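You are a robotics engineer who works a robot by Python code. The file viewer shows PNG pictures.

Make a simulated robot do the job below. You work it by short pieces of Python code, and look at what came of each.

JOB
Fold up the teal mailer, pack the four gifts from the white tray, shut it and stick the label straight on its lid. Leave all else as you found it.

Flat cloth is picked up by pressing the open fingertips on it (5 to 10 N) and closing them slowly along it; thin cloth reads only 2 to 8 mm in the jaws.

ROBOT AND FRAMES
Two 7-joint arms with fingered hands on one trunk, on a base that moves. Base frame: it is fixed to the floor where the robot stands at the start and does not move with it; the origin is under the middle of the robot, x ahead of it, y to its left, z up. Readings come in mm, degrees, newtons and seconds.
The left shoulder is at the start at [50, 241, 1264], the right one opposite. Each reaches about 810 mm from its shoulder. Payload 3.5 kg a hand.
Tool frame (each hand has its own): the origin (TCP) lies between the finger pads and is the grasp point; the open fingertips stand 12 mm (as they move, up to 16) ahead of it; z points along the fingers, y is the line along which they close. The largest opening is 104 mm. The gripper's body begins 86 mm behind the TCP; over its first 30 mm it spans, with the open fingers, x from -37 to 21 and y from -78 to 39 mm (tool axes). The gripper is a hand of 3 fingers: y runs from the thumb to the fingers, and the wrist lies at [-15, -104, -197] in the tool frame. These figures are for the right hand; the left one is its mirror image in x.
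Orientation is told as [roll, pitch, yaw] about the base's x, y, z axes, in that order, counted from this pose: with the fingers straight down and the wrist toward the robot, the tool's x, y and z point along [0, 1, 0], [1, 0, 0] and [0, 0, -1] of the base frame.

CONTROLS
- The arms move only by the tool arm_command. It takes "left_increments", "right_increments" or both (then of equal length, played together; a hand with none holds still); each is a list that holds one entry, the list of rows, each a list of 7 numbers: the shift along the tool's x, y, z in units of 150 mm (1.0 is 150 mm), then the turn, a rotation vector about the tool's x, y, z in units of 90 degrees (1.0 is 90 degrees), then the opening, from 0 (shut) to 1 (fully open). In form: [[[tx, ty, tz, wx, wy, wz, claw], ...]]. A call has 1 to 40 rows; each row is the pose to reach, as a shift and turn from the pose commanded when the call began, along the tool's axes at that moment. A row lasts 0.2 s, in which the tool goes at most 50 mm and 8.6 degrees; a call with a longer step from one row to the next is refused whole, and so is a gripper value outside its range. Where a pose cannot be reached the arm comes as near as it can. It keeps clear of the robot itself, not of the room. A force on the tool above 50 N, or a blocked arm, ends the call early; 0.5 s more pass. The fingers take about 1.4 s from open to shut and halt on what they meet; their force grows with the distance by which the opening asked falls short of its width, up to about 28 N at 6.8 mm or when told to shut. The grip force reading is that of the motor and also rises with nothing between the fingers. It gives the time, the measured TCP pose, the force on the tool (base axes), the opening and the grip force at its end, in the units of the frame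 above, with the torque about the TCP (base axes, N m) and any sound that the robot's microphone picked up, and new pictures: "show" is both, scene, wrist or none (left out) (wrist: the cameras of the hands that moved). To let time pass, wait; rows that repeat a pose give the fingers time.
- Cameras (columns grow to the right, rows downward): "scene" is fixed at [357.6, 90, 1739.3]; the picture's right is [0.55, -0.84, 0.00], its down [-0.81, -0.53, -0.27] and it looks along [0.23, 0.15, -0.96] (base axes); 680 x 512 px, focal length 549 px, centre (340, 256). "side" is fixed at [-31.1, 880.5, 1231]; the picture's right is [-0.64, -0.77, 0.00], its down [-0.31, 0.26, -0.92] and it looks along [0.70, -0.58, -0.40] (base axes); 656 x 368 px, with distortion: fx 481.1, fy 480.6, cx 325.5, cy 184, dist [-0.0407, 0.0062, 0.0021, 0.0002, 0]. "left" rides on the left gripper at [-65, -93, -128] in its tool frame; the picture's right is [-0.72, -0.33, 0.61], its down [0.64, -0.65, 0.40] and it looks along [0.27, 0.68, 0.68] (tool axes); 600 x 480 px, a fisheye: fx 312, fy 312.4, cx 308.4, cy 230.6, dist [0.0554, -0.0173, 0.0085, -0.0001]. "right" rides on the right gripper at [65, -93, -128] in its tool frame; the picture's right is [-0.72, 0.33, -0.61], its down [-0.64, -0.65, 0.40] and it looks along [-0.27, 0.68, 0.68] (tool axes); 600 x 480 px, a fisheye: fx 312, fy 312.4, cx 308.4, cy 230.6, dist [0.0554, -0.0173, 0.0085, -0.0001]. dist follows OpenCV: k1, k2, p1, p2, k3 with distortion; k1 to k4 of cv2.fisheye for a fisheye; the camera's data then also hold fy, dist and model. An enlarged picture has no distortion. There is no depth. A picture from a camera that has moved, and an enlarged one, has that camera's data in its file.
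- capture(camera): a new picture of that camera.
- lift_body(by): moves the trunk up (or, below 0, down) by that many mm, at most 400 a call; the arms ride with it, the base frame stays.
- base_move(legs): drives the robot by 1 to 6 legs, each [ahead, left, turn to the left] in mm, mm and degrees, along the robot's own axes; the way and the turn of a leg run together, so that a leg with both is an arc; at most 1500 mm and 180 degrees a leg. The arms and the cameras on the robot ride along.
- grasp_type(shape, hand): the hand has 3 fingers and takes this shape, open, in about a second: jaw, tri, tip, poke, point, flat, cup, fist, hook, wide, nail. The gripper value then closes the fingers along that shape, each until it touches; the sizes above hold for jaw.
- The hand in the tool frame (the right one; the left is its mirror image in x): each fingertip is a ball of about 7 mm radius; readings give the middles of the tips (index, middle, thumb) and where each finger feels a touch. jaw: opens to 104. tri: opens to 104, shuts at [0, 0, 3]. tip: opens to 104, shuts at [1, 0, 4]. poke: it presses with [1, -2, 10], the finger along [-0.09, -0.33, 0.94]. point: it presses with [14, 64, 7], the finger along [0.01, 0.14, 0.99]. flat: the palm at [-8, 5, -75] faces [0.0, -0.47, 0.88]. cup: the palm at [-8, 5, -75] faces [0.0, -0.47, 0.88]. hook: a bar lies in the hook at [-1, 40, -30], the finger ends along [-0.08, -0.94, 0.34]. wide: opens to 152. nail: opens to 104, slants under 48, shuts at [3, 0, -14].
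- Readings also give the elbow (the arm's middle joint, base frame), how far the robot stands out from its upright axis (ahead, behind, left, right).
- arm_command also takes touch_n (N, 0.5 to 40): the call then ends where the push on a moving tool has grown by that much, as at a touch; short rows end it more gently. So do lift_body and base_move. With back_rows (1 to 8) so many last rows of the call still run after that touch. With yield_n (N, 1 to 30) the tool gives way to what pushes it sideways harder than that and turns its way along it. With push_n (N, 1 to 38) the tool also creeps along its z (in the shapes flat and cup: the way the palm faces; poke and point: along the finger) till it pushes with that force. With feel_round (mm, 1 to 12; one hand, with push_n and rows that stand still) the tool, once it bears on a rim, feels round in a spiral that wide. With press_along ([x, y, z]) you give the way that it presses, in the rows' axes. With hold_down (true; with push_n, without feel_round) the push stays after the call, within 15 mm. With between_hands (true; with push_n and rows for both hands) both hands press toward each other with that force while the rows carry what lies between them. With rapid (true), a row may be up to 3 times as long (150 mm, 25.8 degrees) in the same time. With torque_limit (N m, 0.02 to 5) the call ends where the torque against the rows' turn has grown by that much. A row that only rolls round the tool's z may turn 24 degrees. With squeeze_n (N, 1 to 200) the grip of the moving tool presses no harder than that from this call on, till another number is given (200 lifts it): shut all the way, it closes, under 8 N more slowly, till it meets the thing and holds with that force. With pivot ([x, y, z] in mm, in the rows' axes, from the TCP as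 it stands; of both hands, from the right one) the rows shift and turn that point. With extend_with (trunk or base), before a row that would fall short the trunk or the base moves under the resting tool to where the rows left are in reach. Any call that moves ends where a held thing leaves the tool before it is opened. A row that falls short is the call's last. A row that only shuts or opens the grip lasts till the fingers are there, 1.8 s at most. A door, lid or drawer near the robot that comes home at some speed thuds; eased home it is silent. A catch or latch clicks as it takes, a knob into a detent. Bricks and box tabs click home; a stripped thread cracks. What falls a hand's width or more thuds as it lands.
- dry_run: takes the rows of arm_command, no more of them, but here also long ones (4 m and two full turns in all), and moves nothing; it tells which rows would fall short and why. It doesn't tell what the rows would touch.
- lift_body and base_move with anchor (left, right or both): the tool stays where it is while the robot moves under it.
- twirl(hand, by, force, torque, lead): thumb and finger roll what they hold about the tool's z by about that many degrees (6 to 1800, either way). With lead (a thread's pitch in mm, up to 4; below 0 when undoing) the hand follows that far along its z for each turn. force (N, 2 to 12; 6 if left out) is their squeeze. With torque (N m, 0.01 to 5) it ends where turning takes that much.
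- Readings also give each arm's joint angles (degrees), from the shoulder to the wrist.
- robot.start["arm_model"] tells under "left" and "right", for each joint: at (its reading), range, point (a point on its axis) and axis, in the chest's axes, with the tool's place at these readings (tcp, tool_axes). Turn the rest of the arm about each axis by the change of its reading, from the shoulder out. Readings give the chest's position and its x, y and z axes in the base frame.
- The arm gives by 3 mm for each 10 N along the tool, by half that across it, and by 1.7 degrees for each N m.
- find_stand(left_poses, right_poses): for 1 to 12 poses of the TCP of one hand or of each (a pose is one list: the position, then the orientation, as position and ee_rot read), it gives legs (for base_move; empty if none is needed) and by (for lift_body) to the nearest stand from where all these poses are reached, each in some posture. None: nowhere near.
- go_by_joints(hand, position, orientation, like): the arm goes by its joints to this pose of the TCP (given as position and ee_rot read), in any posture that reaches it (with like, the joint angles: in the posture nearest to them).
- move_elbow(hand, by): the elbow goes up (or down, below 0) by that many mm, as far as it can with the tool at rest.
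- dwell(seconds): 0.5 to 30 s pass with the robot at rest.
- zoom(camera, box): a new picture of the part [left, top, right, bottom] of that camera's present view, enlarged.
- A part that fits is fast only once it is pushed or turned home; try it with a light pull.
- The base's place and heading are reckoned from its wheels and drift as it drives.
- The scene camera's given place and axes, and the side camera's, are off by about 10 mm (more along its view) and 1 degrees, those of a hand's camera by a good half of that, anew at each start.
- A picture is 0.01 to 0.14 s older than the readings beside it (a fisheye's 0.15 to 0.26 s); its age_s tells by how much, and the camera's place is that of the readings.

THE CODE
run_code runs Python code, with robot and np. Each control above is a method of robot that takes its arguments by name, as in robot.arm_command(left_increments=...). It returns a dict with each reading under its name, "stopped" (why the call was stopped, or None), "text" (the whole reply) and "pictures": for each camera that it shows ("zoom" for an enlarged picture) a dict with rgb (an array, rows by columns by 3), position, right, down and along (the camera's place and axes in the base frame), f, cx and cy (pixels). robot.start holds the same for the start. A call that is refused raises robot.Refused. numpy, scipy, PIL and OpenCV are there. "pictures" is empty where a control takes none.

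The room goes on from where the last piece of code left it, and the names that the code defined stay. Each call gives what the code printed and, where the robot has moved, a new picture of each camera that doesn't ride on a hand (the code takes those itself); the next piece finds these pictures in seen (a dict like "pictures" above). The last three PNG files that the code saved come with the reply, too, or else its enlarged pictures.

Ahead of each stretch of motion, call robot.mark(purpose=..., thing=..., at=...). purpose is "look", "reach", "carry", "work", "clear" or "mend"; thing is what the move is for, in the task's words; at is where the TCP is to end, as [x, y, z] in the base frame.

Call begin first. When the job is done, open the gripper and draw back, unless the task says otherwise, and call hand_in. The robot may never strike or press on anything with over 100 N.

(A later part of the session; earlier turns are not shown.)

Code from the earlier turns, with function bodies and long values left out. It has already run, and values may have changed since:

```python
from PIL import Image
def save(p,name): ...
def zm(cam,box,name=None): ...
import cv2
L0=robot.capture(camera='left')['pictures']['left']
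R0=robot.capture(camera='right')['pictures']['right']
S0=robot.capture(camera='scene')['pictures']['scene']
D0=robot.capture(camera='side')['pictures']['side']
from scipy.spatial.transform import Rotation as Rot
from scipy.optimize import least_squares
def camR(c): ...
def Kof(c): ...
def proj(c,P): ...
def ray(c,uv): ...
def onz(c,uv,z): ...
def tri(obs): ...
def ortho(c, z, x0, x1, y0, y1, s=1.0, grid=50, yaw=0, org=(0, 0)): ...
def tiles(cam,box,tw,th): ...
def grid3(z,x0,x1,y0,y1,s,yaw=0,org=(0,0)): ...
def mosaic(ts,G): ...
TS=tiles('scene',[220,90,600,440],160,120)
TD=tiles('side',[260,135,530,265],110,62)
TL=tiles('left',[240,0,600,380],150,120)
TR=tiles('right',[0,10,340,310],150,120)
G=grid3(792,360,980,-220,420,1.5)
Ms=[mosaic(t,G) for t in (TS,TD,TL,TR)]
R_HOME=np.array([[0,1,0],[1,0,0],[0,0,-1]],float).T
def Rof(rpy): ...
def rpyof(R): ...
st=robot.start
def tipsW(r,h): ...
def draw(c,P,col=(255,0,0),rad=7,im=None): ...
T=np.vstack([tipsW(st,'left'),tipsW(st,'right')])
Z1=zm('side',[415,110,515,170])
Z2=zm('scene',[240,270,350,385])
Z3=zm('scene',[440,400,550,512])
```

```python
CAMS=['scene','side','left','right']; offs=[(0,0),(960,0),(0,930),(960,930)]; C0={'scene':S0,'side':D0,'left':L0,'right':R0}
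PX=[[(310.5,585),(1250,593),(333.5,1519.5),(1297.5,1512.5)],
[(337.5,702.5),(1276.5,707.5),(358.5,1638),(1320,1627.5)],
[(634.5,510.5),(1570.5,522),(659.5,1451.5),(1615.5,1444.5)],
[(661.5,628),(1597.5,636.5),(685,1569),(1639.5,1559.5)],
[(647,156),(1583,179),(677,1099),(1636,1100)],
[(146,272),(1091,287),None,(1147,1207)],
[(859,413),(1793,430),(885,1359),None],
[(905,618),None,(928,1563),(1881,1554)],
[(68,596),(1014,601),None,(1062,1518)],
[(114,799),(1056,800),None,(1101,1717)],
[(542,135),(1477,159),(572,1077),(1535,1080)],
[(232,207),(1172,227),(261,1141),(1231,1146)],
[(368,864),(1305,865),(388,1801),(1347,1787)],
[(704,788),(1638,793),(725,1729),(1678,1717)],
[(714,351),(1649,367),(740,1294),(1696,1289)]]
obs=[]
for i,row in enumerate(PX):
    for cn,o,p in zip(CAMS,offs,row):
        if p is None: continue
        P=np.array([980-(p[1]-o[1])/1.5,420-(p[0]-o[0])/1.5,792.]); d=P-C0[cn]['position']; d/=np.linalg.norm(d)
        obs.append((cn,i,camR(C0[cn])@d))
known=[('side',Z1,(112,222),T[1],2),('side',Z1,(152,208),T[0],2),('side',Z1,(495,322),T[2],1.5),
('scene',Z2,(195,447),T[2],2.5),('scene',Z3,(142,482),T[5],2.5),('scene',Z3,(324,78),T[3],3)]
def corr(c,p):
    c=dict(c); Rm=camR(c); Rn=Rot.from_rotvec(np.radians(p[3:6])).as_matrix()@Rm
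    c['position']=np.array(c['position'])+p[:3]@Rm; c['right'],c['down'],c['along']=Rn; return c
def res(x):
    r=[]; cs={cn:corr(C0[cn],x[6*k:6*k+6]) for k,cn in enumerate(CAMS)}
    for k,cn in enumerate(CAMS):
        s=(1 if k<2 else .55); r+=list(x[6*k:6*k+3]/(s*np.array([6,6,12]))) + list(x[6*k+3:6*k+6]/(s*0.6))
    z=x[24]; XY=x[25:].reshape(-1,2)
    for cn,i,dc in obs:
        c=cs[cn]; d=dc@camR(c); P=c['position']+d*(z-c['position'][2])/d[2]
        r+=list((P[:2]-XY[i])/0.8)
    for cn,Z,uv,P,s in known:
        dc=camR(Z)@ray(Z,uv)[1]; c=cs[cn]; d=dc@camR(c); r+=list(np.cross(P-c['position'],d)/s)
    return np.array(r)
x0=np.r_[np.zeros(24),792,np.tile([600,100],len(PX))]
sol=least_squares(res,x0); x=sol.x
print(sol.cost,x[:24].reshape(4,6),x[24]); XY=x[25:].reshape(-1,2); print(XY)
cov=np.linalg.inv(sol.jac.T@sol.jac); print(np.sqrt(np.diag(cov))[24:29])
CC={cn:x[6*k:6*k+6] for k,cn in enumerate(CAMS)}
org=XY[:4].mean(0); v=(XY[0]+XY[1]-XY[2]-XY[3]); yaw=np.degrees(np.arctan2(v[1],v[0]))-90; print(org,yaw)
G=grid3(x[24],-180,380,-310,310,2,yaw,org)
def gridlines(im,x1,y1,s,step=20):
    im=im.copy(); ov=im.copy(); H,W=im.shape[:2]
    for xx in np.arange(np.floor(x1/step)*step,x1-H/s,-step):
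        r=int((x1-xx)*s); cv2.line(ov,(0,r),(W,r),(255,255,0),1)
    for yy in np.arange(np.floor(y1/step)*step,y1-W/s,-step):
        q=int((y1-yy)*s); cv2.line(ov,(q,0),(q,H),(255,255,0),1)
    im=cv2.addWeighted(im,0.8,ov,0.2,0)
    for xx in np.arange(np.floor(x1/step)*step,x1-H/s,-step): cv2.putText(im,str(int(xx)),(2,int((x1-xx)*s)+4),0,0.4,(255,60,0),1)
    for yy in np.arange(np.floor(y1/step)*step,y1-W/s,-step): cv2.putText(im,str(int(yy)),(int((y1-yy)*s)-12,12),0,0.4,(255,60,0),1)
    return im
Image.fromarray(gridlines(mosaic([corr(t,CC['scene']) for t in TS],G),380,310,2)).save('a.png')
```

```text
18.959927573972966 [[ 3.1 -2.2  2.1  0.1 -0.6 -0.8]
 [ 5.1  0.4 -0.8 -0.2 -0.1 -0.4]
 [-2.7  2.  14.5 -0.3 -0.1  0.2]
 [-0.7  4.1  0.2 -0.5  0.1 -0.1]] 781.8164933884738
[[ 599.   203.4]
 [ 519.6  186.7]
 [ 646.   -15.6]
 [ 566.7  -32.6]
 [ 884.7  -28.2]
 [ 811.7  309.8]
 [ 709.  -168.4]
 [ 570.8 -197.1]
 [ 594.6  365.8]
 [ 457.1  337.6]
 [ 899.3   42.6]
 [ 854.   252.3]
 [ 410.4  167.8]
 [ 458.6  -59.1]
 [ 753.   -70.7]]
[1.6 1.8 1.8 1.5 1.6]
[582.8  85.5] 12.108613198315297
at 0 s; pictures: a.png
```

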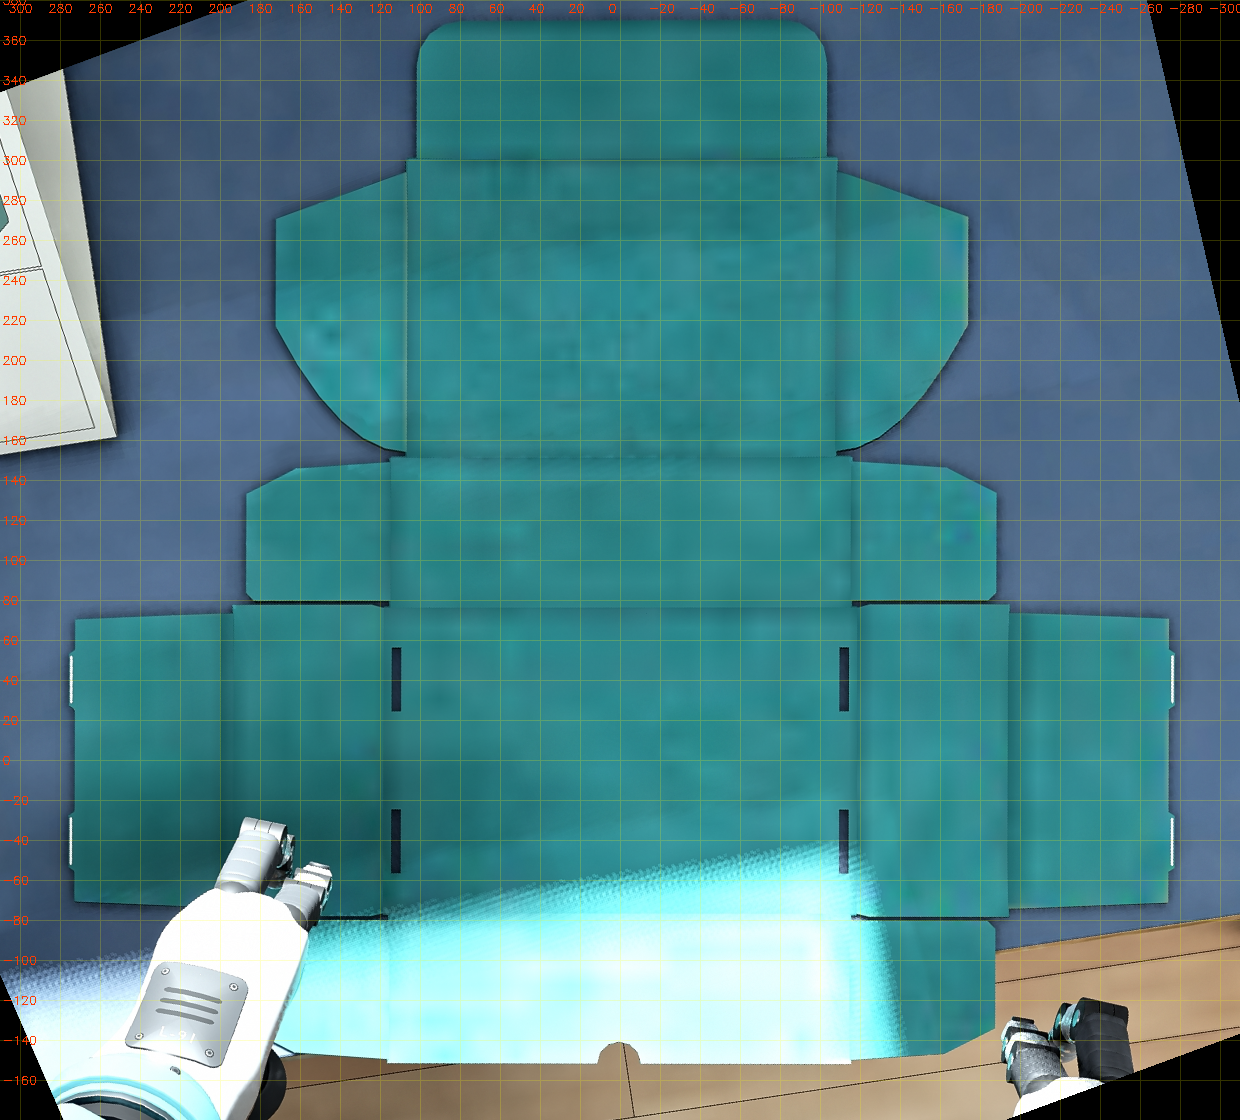

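```python
S=corr(S0,CC['scene']); D=corr(D0,CC['side'])
Ze=zm('scene',[10,250,170,370]); Zf=zm('scene',[520,340,680,460])
Zg=zm('scene',[130,130,270,250])
Image.fromarray(np.hstack([Ze['rgb'],Zf['rgb']])).save('a.png'); save(Zg,'b.png')
Zh=zm('side',[210,195,340,300],'c.png')
print(robot.find_stand(left_poses=[[560,150,800,0,0,0]],right_poses=[[860,-40,800,0,0,60]]))
```

```text
{'stopped': None, 'text': 'legs: [[150.0, 0.0, 0.0], [0.0, 0.0, 15.0]]\nby: -300.0', 'legs': [[150.0, 0.0, 0.0], [0.0, 0.0, 15.0]], 'by': -300.0, 'pictures': {}}
at 0 s; pictures: scene, side, a.png, b.png, c.png
```

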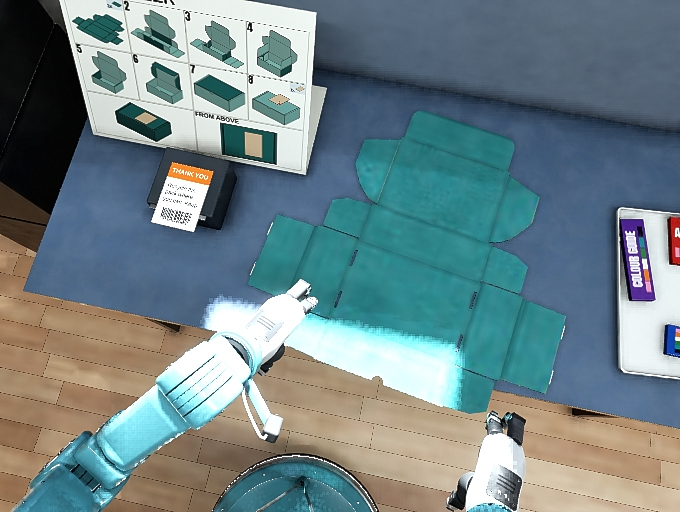

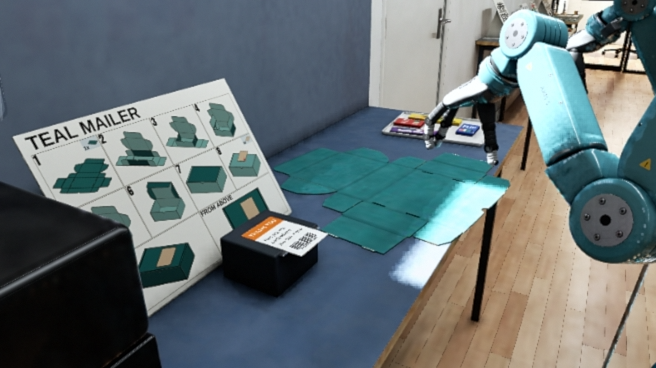

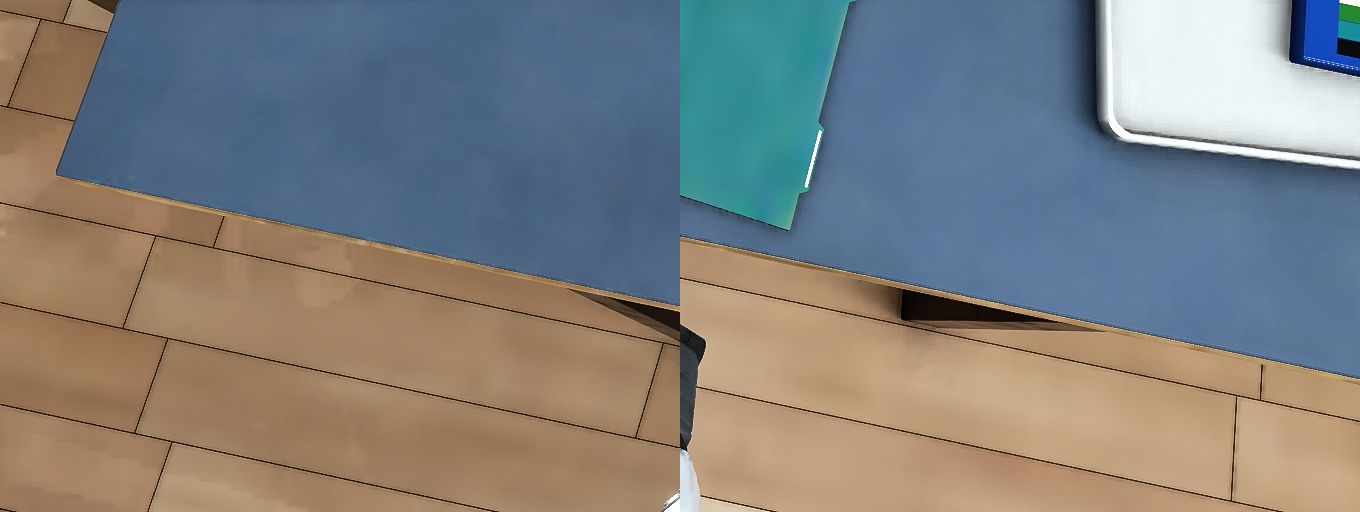

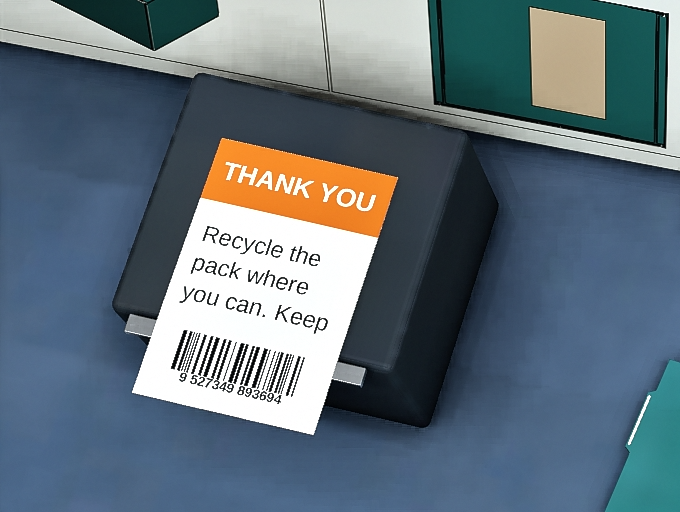

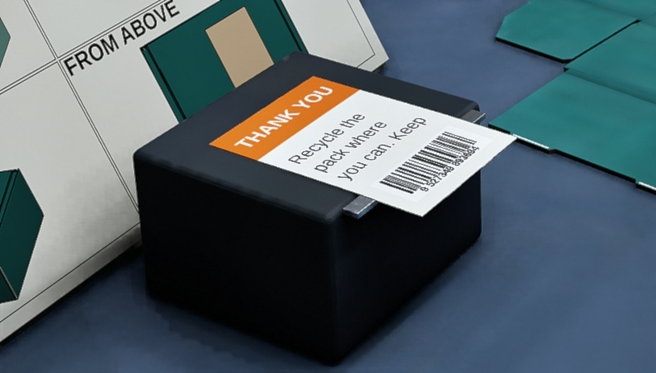

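```python
ZT=779.0
def cz(z,cn): return corr(z,CC[cn])
e1=onz(cz(Ze,'scene'),(57,175),ZT); e2=onz(cz(Zf,'scene'),(0,236),ZT); e3=onz(cz(Zf,'scene'),(680,377),ZT); e4=onz(cz(Ze,'scene'),(680,305),ZT)
print(e1,e4,e2,e3)
dv=(e1-e3)[:2]; dv/=np.linalg.norm(dv); PSI=np.degrees(np.arctan2(dv[1],dv[0]))-90; print('psi',PSI)
def toT(p):
    a=np.radians(PSI); p=np.array(p,float); return np.array([p[0]*np.cos(a)+p[1]*np.sin(a),-p[0]*np.sin(a)+p[1]*np.cos(a)]+list(p[2:]))
print([toT(e) for e in (e1,e4,e2,e3)], toT(org))
LAB=[]
for a,b in [((221,138),(209,146)),((398,177),(313,76)),((314,435),(517,137)),((132,393),(421,217))]:
    p,e=tri([(cz(Zg,'scene'),a),(cz(Zh,'side'),b)]); LAB.append(p); print(p,e,toT(p))
LAB=np.array(LAB); print(np.linalg.norm(LAB-np.roll(LAB,1,0),axis=1))
for a,b in [((125,333),(358,212)),((363,387),(487,113))]:
    p,e=tri([(cz(Zg,'scene'),a),(cz(Zh,'side'),b)]); print('bar',p,e,toT(p))
print('leg',toT(onz(cz(Zf,'scene'),(222,305),0)), 'wall',toT(onz(S,(680,130),ZT)),toT(onz(S,(330,71),ZT)))
print('tray',toT(onz(S,(618,372),ZT+15)),toT(onz(S,(617,208),ZT+15)))
AM=robot.start['arm_model']
def fk(h,q,all=False):
    m=AM[h]; Tm=np.eye(4); pts=[]
    for i in range(7):
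        p=np.array(m['point'][i]); ax=np.array(m['axis'][i]); ax=ax/np.linalg.norm(ax)
        pts.append(Tm[:3,:3]@p+Tm[:3,3])
        Ri=Rot.from_rotvec(ax*np.radians(q[i]-m['at'][i])).as_matrix(); Ti=np.eye(4); Ti[:3,:3]=Ri; Ti[:3,3]=p-Ri@p; Tm=Tm@Ti
    P=Tm[:3,:3]@np.array(m['tcp'])+Tm[:3,3]; R=Tm[:3,:3]@np.array(m['tool_axes']).T
    return (P,R,np.array(pts)) if all else (P,R)
P,R,pts=fk('right',AM['right']['at'],True); print((pts-P)@R)
print(np.linalg.norm(np.diff(pts,axis=0),axis=1))
```

```text
[234.1 666.7 779. ] [329.4 414.3 779. ] [ 545.8 -162.3  779. ] [ 641.2 -413.6  779. ]
psi 20.647882442954
[array([454.1, 541.4, 779. ]), array([454.3, 271.6, 779. ]), array([ 453.6, -344.3,  779. ]), array([ 454.1, -613.1,  779. ])] [ 575.5 -125.5]
[558.8 556.2 852.9] [0.7, 0.7] [719.  323.4 852.9]
[583.4 484.1 854. ] [0.7, 0.7] [716.6 247.3 854. ]
[475.5 447.3 853.4] [0.4, 0.4] [602.7 250.8 853.4]
[451.3 519.4 852.4] [0.7, 0.7] [605.4 326.9 852.4]
[113.7  76.1 114.   76.2]
bar [470.2 537.4 853. ] [1.1, 1.1] [629.5 337.1 853. ]
bar [502.2 442.9 853. ] [0.4, 0.4] [626.1 237.3 853. ]
leg [ 506.1 -750.1    0. ] wall [1015.  -591.4  779. ] [1003.4  101.3  779. ]
tray [ 523.9 -497.7  794. ] [ 820.4 -475.5  794. ]
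[[ -80.8 -348.7 -261.7]
 [-147.8 -348.8 -261.7]
 [-145.5 -323.6 -174.8]
 [-125.3 -241.2   20.7]
 [ -82.9 -182.6  -38.7]
 [ -15.1 -104.5 -197.3]
 [ -15.1  -71.4 -153.4]]
[ 67.   90.4 213.1  93.6 189.3  55. ]
at 0 s; pictures: none, as the robot has not moved
```

```python
BOX={'o':np.array([582.8,85.5,782.0]),'yaw':12.1}
def Rz(a): return Rot.from_euler('z',a,degrees=True).as_matrix()
def Rx(a): return Rot.from_euler('x',a,degrees=True).as_matrix()
def Ry(a): return Rot.from_euler('y',a,degrees=True).as_matrix()
def B(p): return BOX['o']+Rz(BOX['yaw'])@np.array(p,float)
def iB(p): return (np.array(p,float)-BOX['o'])@Rz(BOX['yaw'])
def HR(yaw=0,tilt=0,roll=0):
    # hand orientation in box axes: yaw about vertical, tilt = fingers swing forward(along tool y), roll about the hand's forward direction
    return Rz(yaw)@Rx(roll)@Ry(-tilt)@R_HOME
def BR(R): return Rz(BOX['yaw'])@R
def pose6(p,R): return [float(v) for v in list(B(p))+list(rpyof(BR(R)))]
print(HR(90,15)[:,2],HR(0,15)[:,2])
for nm,l,r in [('dust90',[pose6((-15,0,12),HR(-70))],[pose6((240,-165,12),HR(90,15))]),
               ('dust45',[pose6((-15,0,12),HR(-70))],[pose6((215,-150,12),HR(55,15))]),
               ('front',[pose6((0,0,12),HR(-70))],[pose6((-130,-60,0),HR(0,30))]),
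               ('side',[pose6((0,40,12),HR(-70))],[pose6((0,-260,12),HR(90,15)),pose6((0,-100,160),HR(90,0)),pose6((0,-110,30),HR(90,0))])]:
    print(nm,robot.find_stand(left_poses=l,right_poses=r)['text'].replace('\n',' '))
for x in range(600,1000,40):
    print(x,robot.find_stand(right_poses=[[x,-240,795,0,0,0]])['text'].replace('\n',' '))
```

```text
[ 0.   0.3 -1. ] [ 0.3  0.  -1. ]
dust90 legs: [[300.0, 0.0, 0.0], [0.0, 0.0, 30.0]] by: -100.0
dust45 legs: [[300.0, 0.0, 0.0]] by: -100.0
front legs: [] by: -200.0
side legs: [[75.0, 0.0, 0.0]] by: -300.0
600 legs: [] by: -100.0
640 legs: [] by: -200.0
680 legs: [] by: -200.0
720 legs: [] by: -300.0
760 legs: [[150.0, 0.0, 0.0]] by: -100.0
800 legs: [[75.0, 0.0, 0.0]] by: -300.0
840 legs: [[225.0, 0.0, 0.0]] by: -100.0
880 legs: [[150.0, 0.0, 0.0]] by: -300.0
920 legs: [[300.0, 0.0, 0.0]] by: -100.0
960 legs: [[225.0, 0.0, 0.0], [0.0, 0.0, 15.0]] by: -200.0
at 0 s; pictures: scene, side
```

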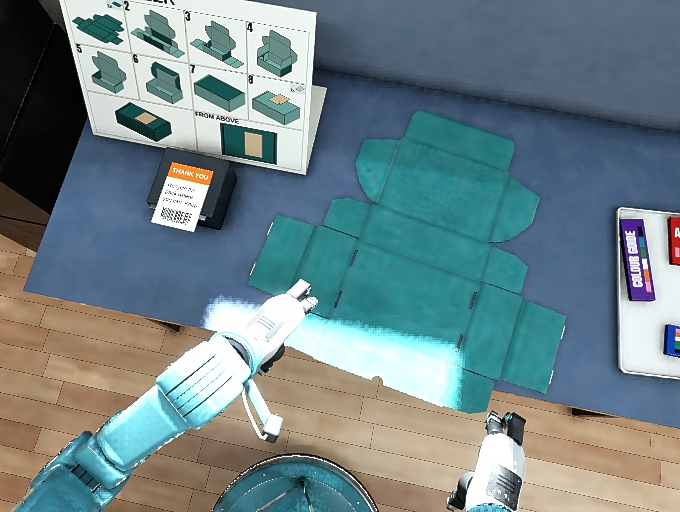

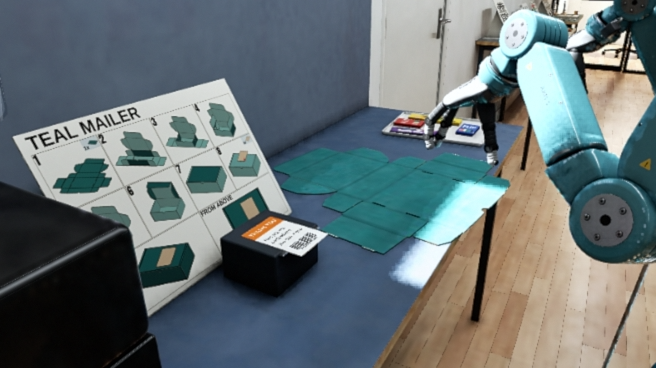

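```python
def rotm(ax,a):
    K=np.array([[0,-ax[2],ax[1]],[ax[2],0,-ax[0]],[-ax[1],ax[0],0]]); return np.eye(3)+np.sin(a)*K+(1-np.cos(a))*K@K
AX={h:[np.array(a)/np.linalg.norm(a) for a in AM[h]['axis']] for h in AM}; PT={h:np.array(AM[h]['point']) for h in AM}
def fk(h,q,all=False):
    m=AM[h]; R=np.eye(3); t=np.zeros(3); pts=[]; axs=[]
    for i in range(7):
        p=PT[h][i]; pts.append(R@p+t); axs.append(R@AX[h][i])
        Ri=rotm(AX[h][i],np.radians(q[i]-m['at'][i])); t=R@(p-Ri@p)+t; R=R@Ri
    P=R@np.array(m['tcp'])+t; Rt=R@np.array(m['tool_axes']).T
    return (P,Rt,np.array(pts),np.array(axs)) if all else (P,Rt)
def ik(h,P,R,q0,it=60):
    q=np.array(q0,float); rg=np.array(AM[h]['range'])
    for _ in range(it):
        p,r,pts,axs=fk(h,q,True)
        e=np.r_[P-p,200*Rot.from_matrix(R@r.T).as_rotvec()]
        if np.linalg.norm(e)<0.3: break
        J=np.vstack([np.cross(axs,p-pts).T,200*axs.T])
        dq=np.degrees(J.T@np.linalg.solve(J@J.T+100*np.eye(6),e)); dq*=min(1,20/np.abs(dq).max())
        q=np.clip(q+dq,rg[:,0],rg[:,1])
    return q,np.linalg.norm(e)
def chest_for(dist,lat,by):
    # chest pose in box axes
    A=np.array(st['chest axes']).T
    return np.array([-dist+31,lat,1265.7+by-782]),A
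def best(h,p,R,ch):
    c,A=ch; P=A.T@(np.array(p,float)-c); Rc=A.T@R; rg=np.array(AM[h]['range']); out=[]
    sg=1
    for q0 in ([20,20,-15,100,0,-50,0],[20,50,-40,90,30,-30,0],[0,70,-70,90,0,-20,0],[40,10,0,60,0,-40,0]):
        q,e=ik(h,P,Rc,q0); out.append((e>1,-np.min(np.minimum(q-rg[:,0],rg[:,1]-q)),e,q))
    out.sort(key=lambda t:t[:2]); o=out[0]
    el=c+A@fk(h,o[3],True)[2][3]
    return o[2],o[3],el
tests=[('right','dust',(205,-160,0),HR(58,15)),('right','dust up',(190,-150,75),HR(65,50)),('right','front',(-130,-60,0),HR(45,25)),('right','side',(0,-260,12),HR(90,15)),
('right','side top',(0,-100,170),HR(90,0)),('right','side in',(0,-110,15),HR(90,0)),('left','hold',(-15,0,12),HR(-70,0)),('right','ear back',(95,-165,40),HR(50,20))]
for dist in (400,440):
  for by in (-60,-120,-180):
    print(dist,by)
    for h,n,p,R in tests:
        e,q,el=best(h,p,R,chest_for(dist,0,by)); print('   ',n,round(e,1),q.round(),el.round())
```

```text
400 -60
    dust 0.1 [ 55.  26. -58.  48. 106. -43. -70.] [-123. -350.  253.]
    dust up 0.0 [  41.   18.  -14.   43.  114.  -69. -102.] [-154. -325.  206.]
    front 0.0 [-18.  37. -40. 128.  -1. -25.  13.] [-425. -406.  180.]
    side 0.1 [ 27.  51. -36.  83. 109. -71. -89.] [-251. -465.  244.]
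    side top 0.1 [ 59.  42. -56. 113.  87. -75. -30.] [-144. -423.  295.]
    side in 0.0 [ 50.  41. -69.  99.  82. -56. -46.] [-170. -420.  256.]
    hold 0.0 [ 42.  26. -67. 104.  47. -58.  -5.] [-168.  350.  205.]
    ear back 0.0 [ 16.  27. -15.  98.  63. -54. -41.] [-270. -369.  160.]
400 -120
    dust 0.1 [ 63.  34. -70.  61. 109. -40. -57.] [-119. -387.  230.]
    dust up 0.0 [ 39.  21. -13.  60. 111. -65. -87.] [-168. -343.  142.]
    front 0.0 [ -4.  48. -53. 140. -13. -38.  36.] [-365. -449.  143.]
    side 0.1 [ 43.  63. -56.  92. 122. -63. -85.] [-240. -500.  249.]
    side top 0.0 [ 65.  40. -51. 114.  92. -82. -25.] [-128. -418.  256.]
    side in 0.0 [ 57.  45. -69. 106.  85. -60. -39.] [-159. -433.  226.]
    hold 0.0 [ 41.  24. -57. 112.  48. -71.  -5.] [-168.  341.  141.]
    ear back 0.0 [ 23.  39. -24. 106.  66. -51. -25.] [-248. -421.  140.]
400 -180
    dust 0.0 [ 66.  38. -66.  70. 101. -45. -45.] [-120. -404.  189.]
    dust up 0.1 [ 40.  23. -11.  70. 106. -64. -75.] [-167. -353.   88.]
    front 64.4 [-22.  28. -27. 144.  14. -52.  -4.] [-450. -372.   49.]
    side 0.0 [ 46.  67. -52.  99. 123. -66. -77.] [-245. -510.  210.]
    side top 0.0 [ 72.  38. -48. 112.  97. -87. -21.] [-110. -410.  224.]
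    side in 0.0 [ 60.  45. -63. 111.  88. -67. -34.] [-153. -436.  180.]
    hold 0.0 [ 52.  26. -60. 117.  55. -75.   4.] [-133.  351.  120.]
    ear back 0.0 [ 23.  25.  -7. 112.  59. -74. -26.] [-234. -365.   51.]
440 -60
    dust 6.0 [ 65.  13. -64.  17. 122. -49. -89.] [-123. -281.  283.]
    dust up 13.2 [  53.   14.  -14.   23.  113.  -72. -109.] [-151. -305.  246.]
    front 0.0 [-21.  20. -23. 124.  31. -34. -28.] [-489. -333.  151.]
    side 0.0 [ 46.  51. -59.  72. 121. -66. -95.] [-242. -460.  274.]
    side top 0.2 [ 66.  39. -61. 102.  91. -73. -36.] [-165. -412.  313.]
    side in 0.0 [ 58.  38. -76.  88.  91. -54. -53.] [-181. -404.  275.]
    hold 0.0 [ 47.  24. -68.  95.  54. -56. -10.] [-188.  338.  217.]
    ear back 0.0 [ 53.  49. -74.  88.  92. -19. -33.] [-219. -449.  282.]
440 -120
    dust 0.2 [ 63.  22. -56.  40. 103. -50. -68.] [-134. -330.  226.]
    dust up 0.1 [ 52.  21. -27.  38. 124. -66. -98.] [-160. -335.  188.]
    front 0.0 [  4.  47. -53. 136.  -4. -38.  34.] [-375. -445.  139.]
    side 0.1 [ 48.  57. -57.  82. 121. -68. -86.] [-249. -479.  238.]
    side top 0.0 [ 70.  38. -55. 103.  94. -80. -31.] [-153. -406.  270.]
    side in 0.0 [ 60.  40. -70.  96.  90. -61. -46.] [-179. -415.  230.]
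    hold 0.0 [ 46.  22. -57. 103.  53. -69.  -9.] [-188.  332.  155.]
    ear back 0.0 [ 54.  52. -66.  96.  82. -27. -20.] [-225. -462.  236.]
440 -180
    dust 0.0 [ 70.  29. -65.  52. 107. -49. -56.] [-133. -363.  196.]
    dust up 0.0 [ 52.  25. -26.  53. 121. -61. -85.] [-168. -357.  130.]
    front 18.0 [-12.  27. -26. 144.  20. -55.  -3.] [-444. -365.   31.]
    side 0.1 [ 52.  60. -53.  88. 121. -71. -78.] [-253. -490.  198.]
    side top 0.0 [ 75.  35. -50. 102.  97. -88. -27.] [-138. -396.  233.]
    side in 0.0 [ 63.  41. -64. 101.  91. -68. -40.] [-174. -419.  186.]
    hold 0.0 [ 56.  25. -60. 108.  59. -72.  -2.] [-159.  344.  134.]
    ear back 0.0 [ 30.  23. -10. 102.  60. -73. -30.] [-243. -356.   63.]
at 0 s; pictures: none, as the robot has not moved
```

```python
LAST={}
def brief(r,hands=('left','right'),tips=False):
    LAST['r']=r
    print('t',r.get('clock'),'stopped:',r.get('stopped'), {k:r[k] for k in r if 'sound' in k or 'heard' in k})
    for h in hands:
        R=Rz(-BOX['yaw'])@Rof(r[h+'_ee_rot'])
        print(' ',h,'box',iB(r[h+'_position']),'rpy',rpyof(R),'F',np.array(r[h+'_ft_force'])@Rz(BOX['yaw']),'M',np.round(np.array(r[h+'_moment'])@Rz(BOX['yaw'])*1000),'w',r[h+'_grip_width'],'g',r[h+'_grasp_force'],'q',np.round(r[h+'_joint angles']))
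        if tips: print('    tips',[list(iB(t).round(1)) for t in tipsW(r,h)])
    std={'stopped','text','clock','pictures','trunk travel left (down, up)','robot x, y, heading','stands out','chest position','chest axes'}
    ex={k:v for k,v in r.items() if k not in std and not any(k==h+'_'+s for h in ('left','right') for s in ('position','ee_rot','ft_force','moment','grip_width','grasp_force','shape','fingertips','joint angles','elbow'))}
    if ex: print('  extra',ex)
robot.mark(purpose='reach',thing='teal mailer',at=[float(v) for v in B((-15,0,60))])
r=robot.base_move(legs=[[171,-20,12.1]]); brief(r)
r=robot.lift_body(by=-115); brief(r); print(r['text'])
```

```text
t 1.8 stopped: None {}
  left box [-14.7 203.5 171.5] rpy [ 0.   0.  -0.4] F [ 0.4  0.3 -0.1] M [18. 37. 30.] w 103.8 g 0.1 q [  11.   17.  -14.  135.    7. -100.   22.]
  right box [-23.6 -93.  219.9] rpy [ 0.1  0.  -0.3] F [-0.8 -0.2 -0.1] M [ 2. 10. 20.] w 103.6 g 0.2 q [  21.   -2.  -31.  133.  -13. -115.   23.]
t 3.7 stopped: None {}
  left box [-14.1 204.   57.1] rpy [ 0.   0.  -0.4] F [ 0.8 -0.3 -0.5] M [ -4. -20.  10.] w 103.8 g 0.0 q [  10.   15.  -12.  141.    4. -102.   20.]
  right box [-24.5 -94.5 102.5] rpy [-0.1  0.6 -0.1] F [ 0.   0.  -0.1] M [-12.  -8.   0.] w 103.6 g 0.1 q [  18.   -8.  -30.  138.  -22. -115.   15.]
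clock: 3.7
left_position: [526.3, 282.0, 839.1]
left_ee_rot: [0.0, 0.0, 11.7]
left_ft_force: [0.8, -0.1, -0.5]
left_moment: [0.0, -0.02, 0.01]
left_grip_width: 103.8
left_grasp_force: 0.0
left_shape: jaw
left_fingertips: [[-5.9, 58.1, 3.9], [10.5, 58.6, 3.6], [0.1, -58.7, 2.8]]
left_joint angles: [10.3, 15.2, -12.5, 141.4, 4.4, -102.3, 20.1]
left_elbow: [216.7, 330.4, 858.0]
right_position: [578.6, -12.0, 884.5]
right_ee_rot: [-0.1, 0.6, 12.0]
right_ft_force: [0.0, 0.0, -0.1]
right_moment: [-0.01, -0.01, 0.0]
right_grip_width: 103.6
right_grasp_force: 0.1
right_shape: jaw
right_fingertips: [[6.4, 57.9, 2.9], [-11.7, 57.9, 3.6], [-0.5, -59.1, 2.2]]
right_joint angles: [18.5, -7.8, -30.3, 138.5, -22.1, -115.2, 14.6]
right_elbow: [355.6, -153.5, 859.0]
trunk travel left (down, up): [-245.0, 509.0]
robot x, y, heading: [170.1, -1.1, 12.1]
stands out: [483.0, 240.0, 375.0, 300.0]
chest position: [230.5, 10.7, 1150.9]
chest axes: [[0.9638, 0.201, -0.1751], [-0.2041, 0.9789, 0.0], [0.1715, 0.0358, 0.9845]]
at 4 s; pictures: scene, side
```

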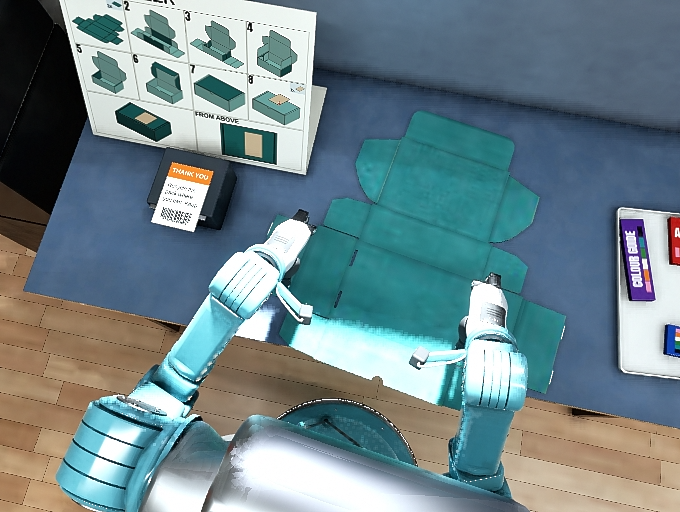

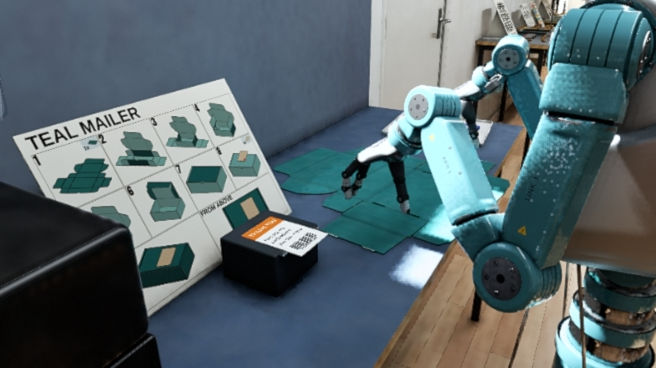

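```python
def hinge(p,ax,a):
    T=np.eye(4); T[:3,:3]=rotm(np.array(ax,float),np.radians(a)); T[:3,3]=np.array(p)-T[:3,:3]@np.array(p); return T
ANG=dict(F=0,K=0,L=0,T=0,FR=0,FL=0,KR=0,KL=0,DR=0,DL=0,SR=0,SL=0,AR=0,AL=0,IR=0,IL=0)
HW=-1.5
def panels(A=None):
    a=dict(ANG); a.update(A or {}); out={}
    def add(n,T,pts): out[n]=(np.array([[p[0],p[1],0,1] for p in pts])@T.T)[:,:3]; out['_'+n]=T
    I=np.eye(4); add('base',I,[(-77.5,-119),(77.5,-119),(77.5,119),(-77.5,119)])
    TF=hinge((-77.5,0,HW),(0,1,0),a['F']); add('F',TF,[(-77.5,-115.5),(-151.5,-115.5),(-151.5,115.5),(-77.5,115.5)])
    TK=hinge((77.5,0,HW),(0,-1,0),a['K']); add('K',TK,[(77.5,-115.5),(151.5,-115.5),(151.5,115.5),(77.5,115.5)])
    TLd=TK@hinge((151.5,0,HW),(0,-1,0),a['L']); add('L',TLd,[(151.5,-107.5),(301,-107.5),(301,107.5),(151.5,107.5)])
    TT=TLd@hinge((301,0,HW),(0,-1,0),a['T']); add('T',TT,[(301,-102.5),(350,-102.5),(364,-96),(370,-83),(370,83),(364,96),(350,102.5),(301,102.5)])
    for s,n in ((-1,'R'),(1,'L')):
        ax=(s,0,0)
        add('F'+n,TF@hinge((0,s*115.5,HW),ax,a['F'+n]),[(-80,s*115.5),(-80,s*184),(-83,s*187),(-134,s*187),(-146.5,s*162),(-149.5,s*115.5)])
        add('K'+n,TK@hinge((0,s*115.5,HW),ax,a['K'+n]),[(80,s*115.5),(80,s*184),(83,s*187),(134,s*187),(146.5,s*162),(149.5,s*115.5)])
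        add('D'+n,TLd@hinge((0,s*107.5,HW),ax,a['D'+n]),[(154,s*107.5),(156,s*118),(161,s*128),(170,s*140),(182,s*151),(200,s*163.5),(217.5,s*173),(271.5,s*173),(294.5,s*107.5)])
        T1=hinge((0,s*119,HW),ax,a['S'+n]); add('S'+n,T1,[(-78,s*119),(-78,s*194),(78,s*194),(78,s*119)])
        T2=T1@hinge((0,s*194,HW),ax,a['A'+n]); T3=T2@hinge((0,s*201,HW),ax,a['I'+n])
        add('I'+n,T3,[(-73.5,s*201),(-71,s*273.5),(-55,s*273.5),(-53,s*276.5),(-28,s*276.5),(-26,s*273.5),(26,s*273.5),(28,s*276.5),(53,s*276.5),(55,s*273.5),(71,s*273.5),(73.5,s*201)])
        for u in (-40,40): add('slot%s%d'%(n,u),I,[(u-16,s*110),(u+16,s*110),(u+16,s*114),(u-16,s*114)])
    return out
def polyl(im,c,W,col=(255,255,0),closed=True):
    W=np.array(W,float); 
    if closed: W=np.vstack([W,W[:1]])
    for p,q in zip(W[:-1],W[1:]):
        P=np.linspace(p,q,8)
        if np.any((P-c['position'])@np.array(c['along'])<5): continue
        uv=proj(c,P)-0.5
        if np.abs(uv).max()>1e4: continue
        cv2.polylines(im,[(uv*16).astype(np.int32)],False,col,1,cv2.LINE_AA,4)
def overlay(c,A=None,only=None):
    im=c['rgb'].copy()
    for n,P in panels(A).items():
        if n[0]=='_' or (only and n not in only): continue
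        polyl(im,c,[B(p) for p in P])
    return im
def up(c,k):
    c=dict(c); c['rgb']=cv2.resize(c['rgb'],None,fx=k,fy=k,interpolation=cv2.INTER_CUBIC)
    for n in ('f','fy','cx','cy'):
        if n in c: c[n]=c[n]*k
    return c
def cap(cn): return corr(robot.capture(camera=cn)['pictures'][cn],CC[cn])
def zoomc(cn,box): return corr(zm(cn,box),CC[cn])
def sv(im,n='a.png'): Image.fromarray(im).save(n)
L1=cap('left'); R1=cap('right')
sv(np.hstack([overlay(up(L1,1.5)),overlay(up(R1,1.5))]))
```

```text
at 4 s; pictures: a.png
```

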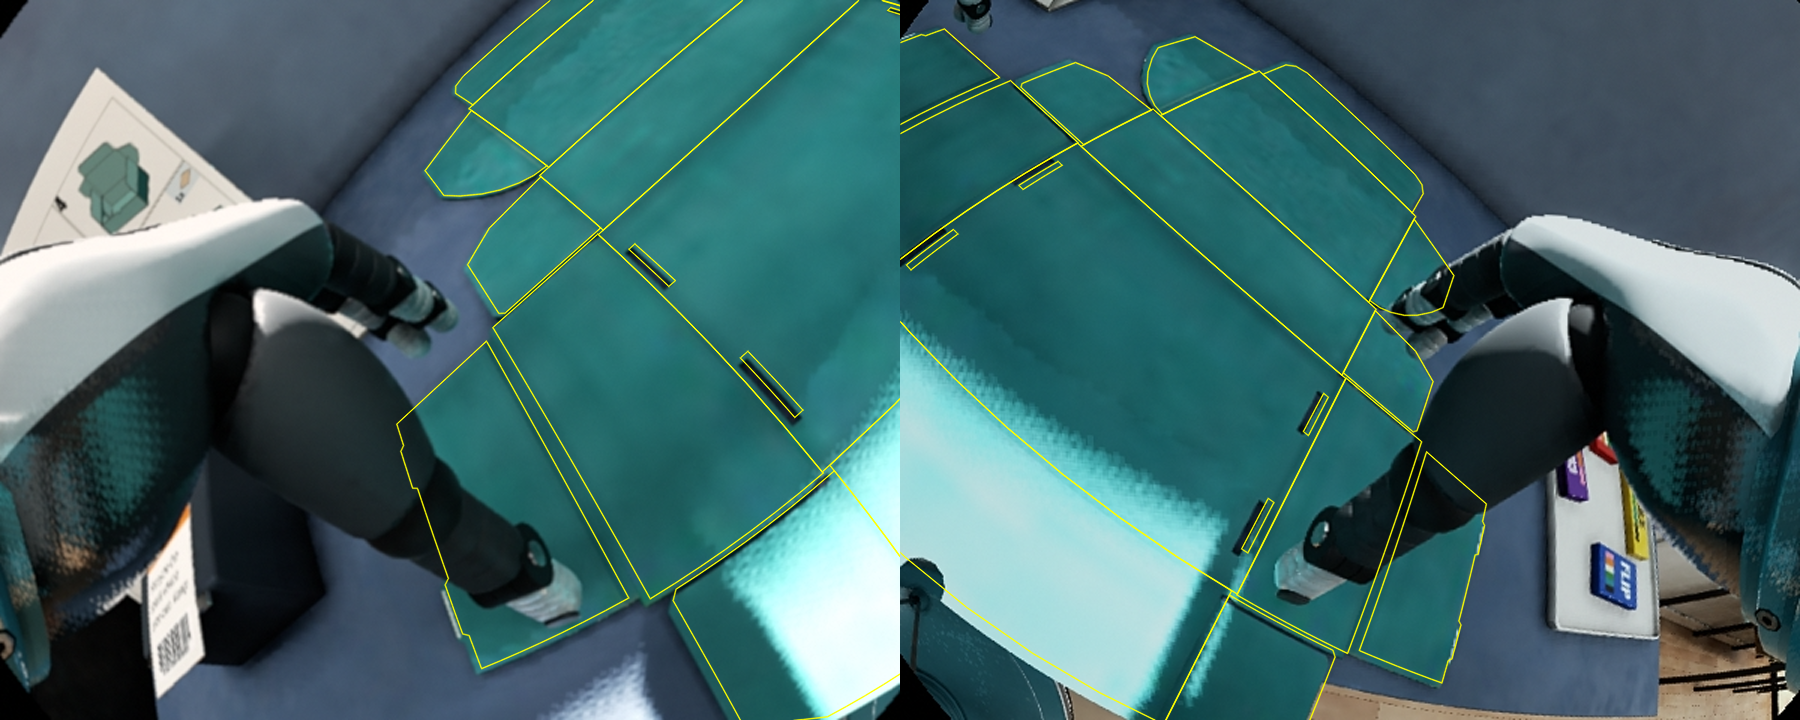

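```python
from scipy.spatial.transform import Slerp
from scipy.interpolate import PchipInterpolator
DRIFT=Rz(12.1)@np.array([-1,2,0.]); BOX['o']=BOX['o']+DRIFT
def fixc(c,cn):
    c=corr(c,CC[cn])
    if cn in('scene','side'):
        Rd=Rz(DYAW); c['position']=DPIV+Rd@(c['position']-DPIV)+DRIFT
        for k in('right','down','along'): c[k]=Rd@c[k]
    return c
DYAW=0.0; DPIV=np.array([582.8,85.5,782.])
def cap(cn): return fixc(robot.capture(camera=cn)['pictures'][cn],cn)
def zoomc(cn,box): return fixc(zm(cn,box),cn)
CMD={}; OPEN={'left':104.,'right':104.}; OMAX={'left':104.,'right':104.}
def sync(r,hands=('left','right')):
    for h in hands: CMD[h]=(np.array(r[h+'_position'],float),Rof(r[h+'_ee_rot']))
sync(LAST['r'])
def cur(h): return iB(CMD[h][0]),Rz(-BOX['yaw'])@CMD[h][1]
def densify(h,wps,mm,deg,smooth=True):
    p0,R0=cur(h); P=[p0]; Rs=[R0]; O=[OPEN[h]]
    for w in wps:
        P.append(P[-1] if w[0] is None else np.array(w[0],float)); Rs.append(Rs[-1] if len(w)<2 or w[1] is None else w[1]); O.append(O[-1] if len(w)<3 or w[2] is None else w[2])
    cs=[0]
    for i in range(1,len(P)):
        cs.append(cs[-1]+max(np.linalg.norm(P[i]-P[i-1])/mm,np.degrees(Rot.from_matrix(Rs[i]@Rs[i-1].T).magnitude())/deg,abs(O[i]-O[i-1])/15,1e-3))
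    cs=np.array(cs); P=np.array(P)
    fp=PchipInterpolator(cs,P) if smooth and len(P)>2 else (lambda s: np.stack([np.interp(s,cs,P[:,k]) for k in range(3)],-1))
    sl=Slerp(cs,Rot.from_matrix(np.array(Rs)))
    return cs[-1],lambda s:(fp(s),sl(np.clip(s,0,cs[-1])).as_matrix(),np.interp(s,cs,O))
def prof(n,ease):
    v=np.ones(n)
    if ease and n>=4: v[0]=.5; v[-1]=.4; v[-2]=.8
    return np.cumsum(v)/v.sum()
def build(paths,mm=40,deg=7.5,ease=True,hold=0,smooth=True,n=None):
    D={h:densify(h,w,mm,deg,smooth) for h,w in paths.items()}
    n=n or max(1,int(np.ceil(max(d[0] for d in D.values())+(1.3 if ease else 0)-1e-6)))
    while True:
        out={}; poses={}; ok=True
        for h,(Lc,f) in D.items():
            P,R,O=f(prof(n,ease)*Lc); p0,R0=cur(h)
            PP=np.vstack([p0,P]); RR=Rot.from_matrix(np.concatenate([R0[None],R]))
            if np.linalg.norm(np.diff(PP,axis=0),axis=1).max()>49 or np.degrees((RR[1:]*RR[:-1].inv()).magnitude()).max()>8.5: ok=False
            rows=[[float(v) for v in list((p-p0)@R0/150)+list(Rot.from_matrix(R0.T@r).as_rotvec()/(np.pi/2))+[np.clip(o/OMAX[h],0,1)]] for p,r,o in zip(P,R,O)]
            out[h+'_increments']=[rows+[rows[-1]]*hold]; poses[h]=(P,R,O)
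        if ok: return out,poses
        n+=1
def dry(paths,**k):
    out,poses=build(paths,**k); r=robot.dry_run(**out); print(len(next(iter(out.values()))[0]),'rows:',r['text'])
def go(paths,mm=40,deg=7.5,ease=True,hold=0,smooth=True,n=None,tips=False,quiet=False,**kw):
    out,poses=build(paths,mm,deg,ease,hold,smooth,n)
    r=robot.arm_command(**out,**kw)
    for h,(P,R,O) in poses.items():
        if r['stopped'] or any(k in kw for k in('push_n','yield_n')):
            sync(r,[h]); OPEN[h]=float(O[-1]) if abs(O[-1]-OPEN[h])<1e-6 or not r['stopped'] else r[h+'_grip_width']
        else: CMD[h]=(B(P[-1]),BR(R[-1])); OPEN[h]=float(O[-1])
    LAST['r']=r
    if not quiet: brief(r,list(paths),tips)
    return r
def mark(purpose,thing,p): robot.mark(purpose=purpose,thing=thing,at=[round(float(v),1) for v in B(p)])
def shape(s,h):
    r=robot.grasp_type(shape=s,hand=h); OMAX[h]=152. if s=='wide' else 104.; OPEN[h]=OMAX[h]; brief(r,[h]); print(r[h+'_fingertips']); return r
pl={'left':[((-30,60,60),HR(-12),80),((-38,-15,22),HR(-20),50)],'right':[((198,-172,40),HR(58,12),40)]}
dry(pl)
```

```text
10 rows: every row is in reach
left fingertips at the last pose, as now bent (base frame): [[604.0, 51.0, 801.0], [607.0, 67.0, 800.0], [489.0, 72.0, 802.0]]
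right fingertips at the last pose, as now bent (base frame): [[826.0, 17.0, 830.0], [842.0, 12.0, 830.0], [792.0, -93.0, 807.0]]
at 4 s; pictures: scene, side
```

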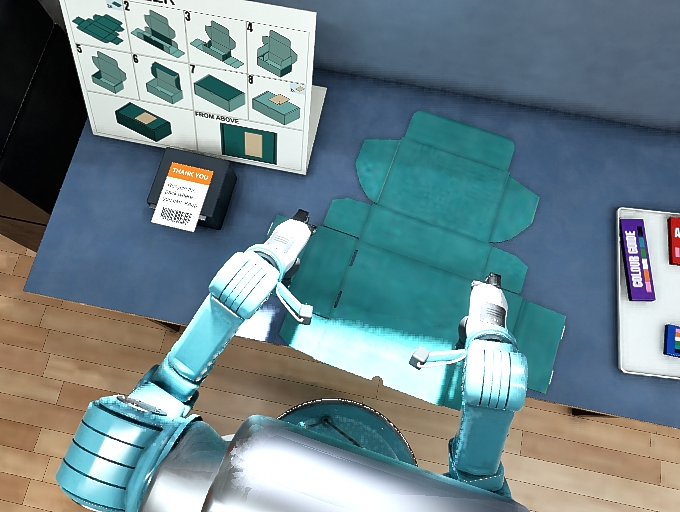

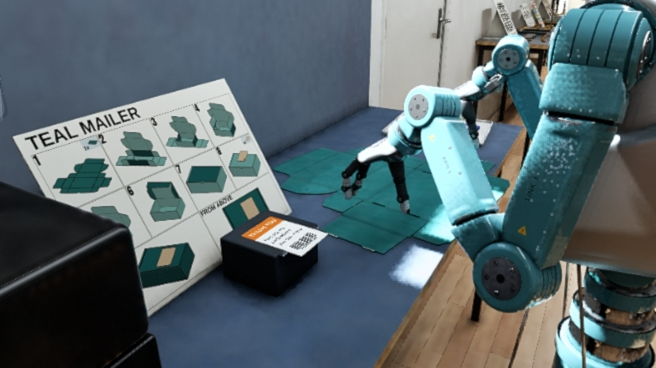

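```python
mark('reach','teal mailer: base and lid flap',(198,-172,30))
shape('nail','right')
pl={'left':[((-30,60,55),HR(-12),80),((-38,-15,24),HR(-20),50)],'right':[((198,-172,32),HR(58,12),36)]}
r=go(pl,tips=True,hold=1); print(r['right_fingertips'],r['left_fingertips'],iB(r['left_elbow']),iB(r['right_elbow']))
R2=cap('right'); L2=cap('left')
T=tipsW(r,'right')
uv=proj(fixc(D0,'side'),T.mean(0))[0]; Zs=zoomc('side',[uv[0]-40,uv[1]-30,uv[0]+40,uv[1]+15])
sv(draw(Zs,T),'b.png'); c=up(R2,1.6); sv(draw(c,T,im=overlay(c)),'a.png')
```

```text
t 4.6 stopped: None {}
  right box [-22.3 -96.7 101.9] rpy [-0.1  0.7 -0.2] F [-0.9 -0.6 -0.6] M [  1. -41.  40.] w 98.5 g 0.1 q [  18.   -8.  -30.  138.  -22. -115.   15.]
[[1.5, 58.2, 2.6], [-8.5, -2.8, -45.1], [-0.5, -59.1, 2.2]]
t 7.3 stopped: None {}
  left box [-38.4 -17.3  25.4] rpy [ -0.1  -0.2 -19.8] F [-0.   0.9  0.2] M [-34. -13.  20.] w 48.1 g 0.1 q [ 27.   7. -56. 124.  -5. -98.  37.]
    tips [[np.float64(-13.6), np.float64(-32.5), np.float64(21.5)], [np.float64(-5.8), np.float64(-16.9), np.float64(22.8)], [np.float64(-67.5), np.float64(-6.8), np.float64(22.2)]]
  right box [ 199.5 -173.    32.7] rpy [  0.3 -11.9  57.9] F [0.2 0.8 0.2] M [  8. -12. -10.] w 34.9 g 0.0 q [ 49.  18. -16.  70.  62. -72. -51.]
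    tips [[np.float64(207.5), np.float64(-156.5), np.float64(52.3)], [np.float64(200.7), np.float64(-190.1), np.float64(78.5)], [np.float64(184.1), np.float64(-195.0), np.float64(43.0)]]
  extra {"left joints allow a turn about the tool's z of": [240.0, -40.0], "right joints allow a turn about the tool's z of": [170.0, -40.0]}
[[2.0, 21.9, -15.4], [-9.9, -4.1, -47.7], [1.4, -24.1, -15.6]] [[-5.9, 28.5, 4.0], [11.4, 30.5, 2.7], [0.0, -31.0, 3.1]] [-233.1  251.5   79.4] [-140.2 -329.8  157.6]
at 7 s; pictures: scene, side, b.png, a.png
```

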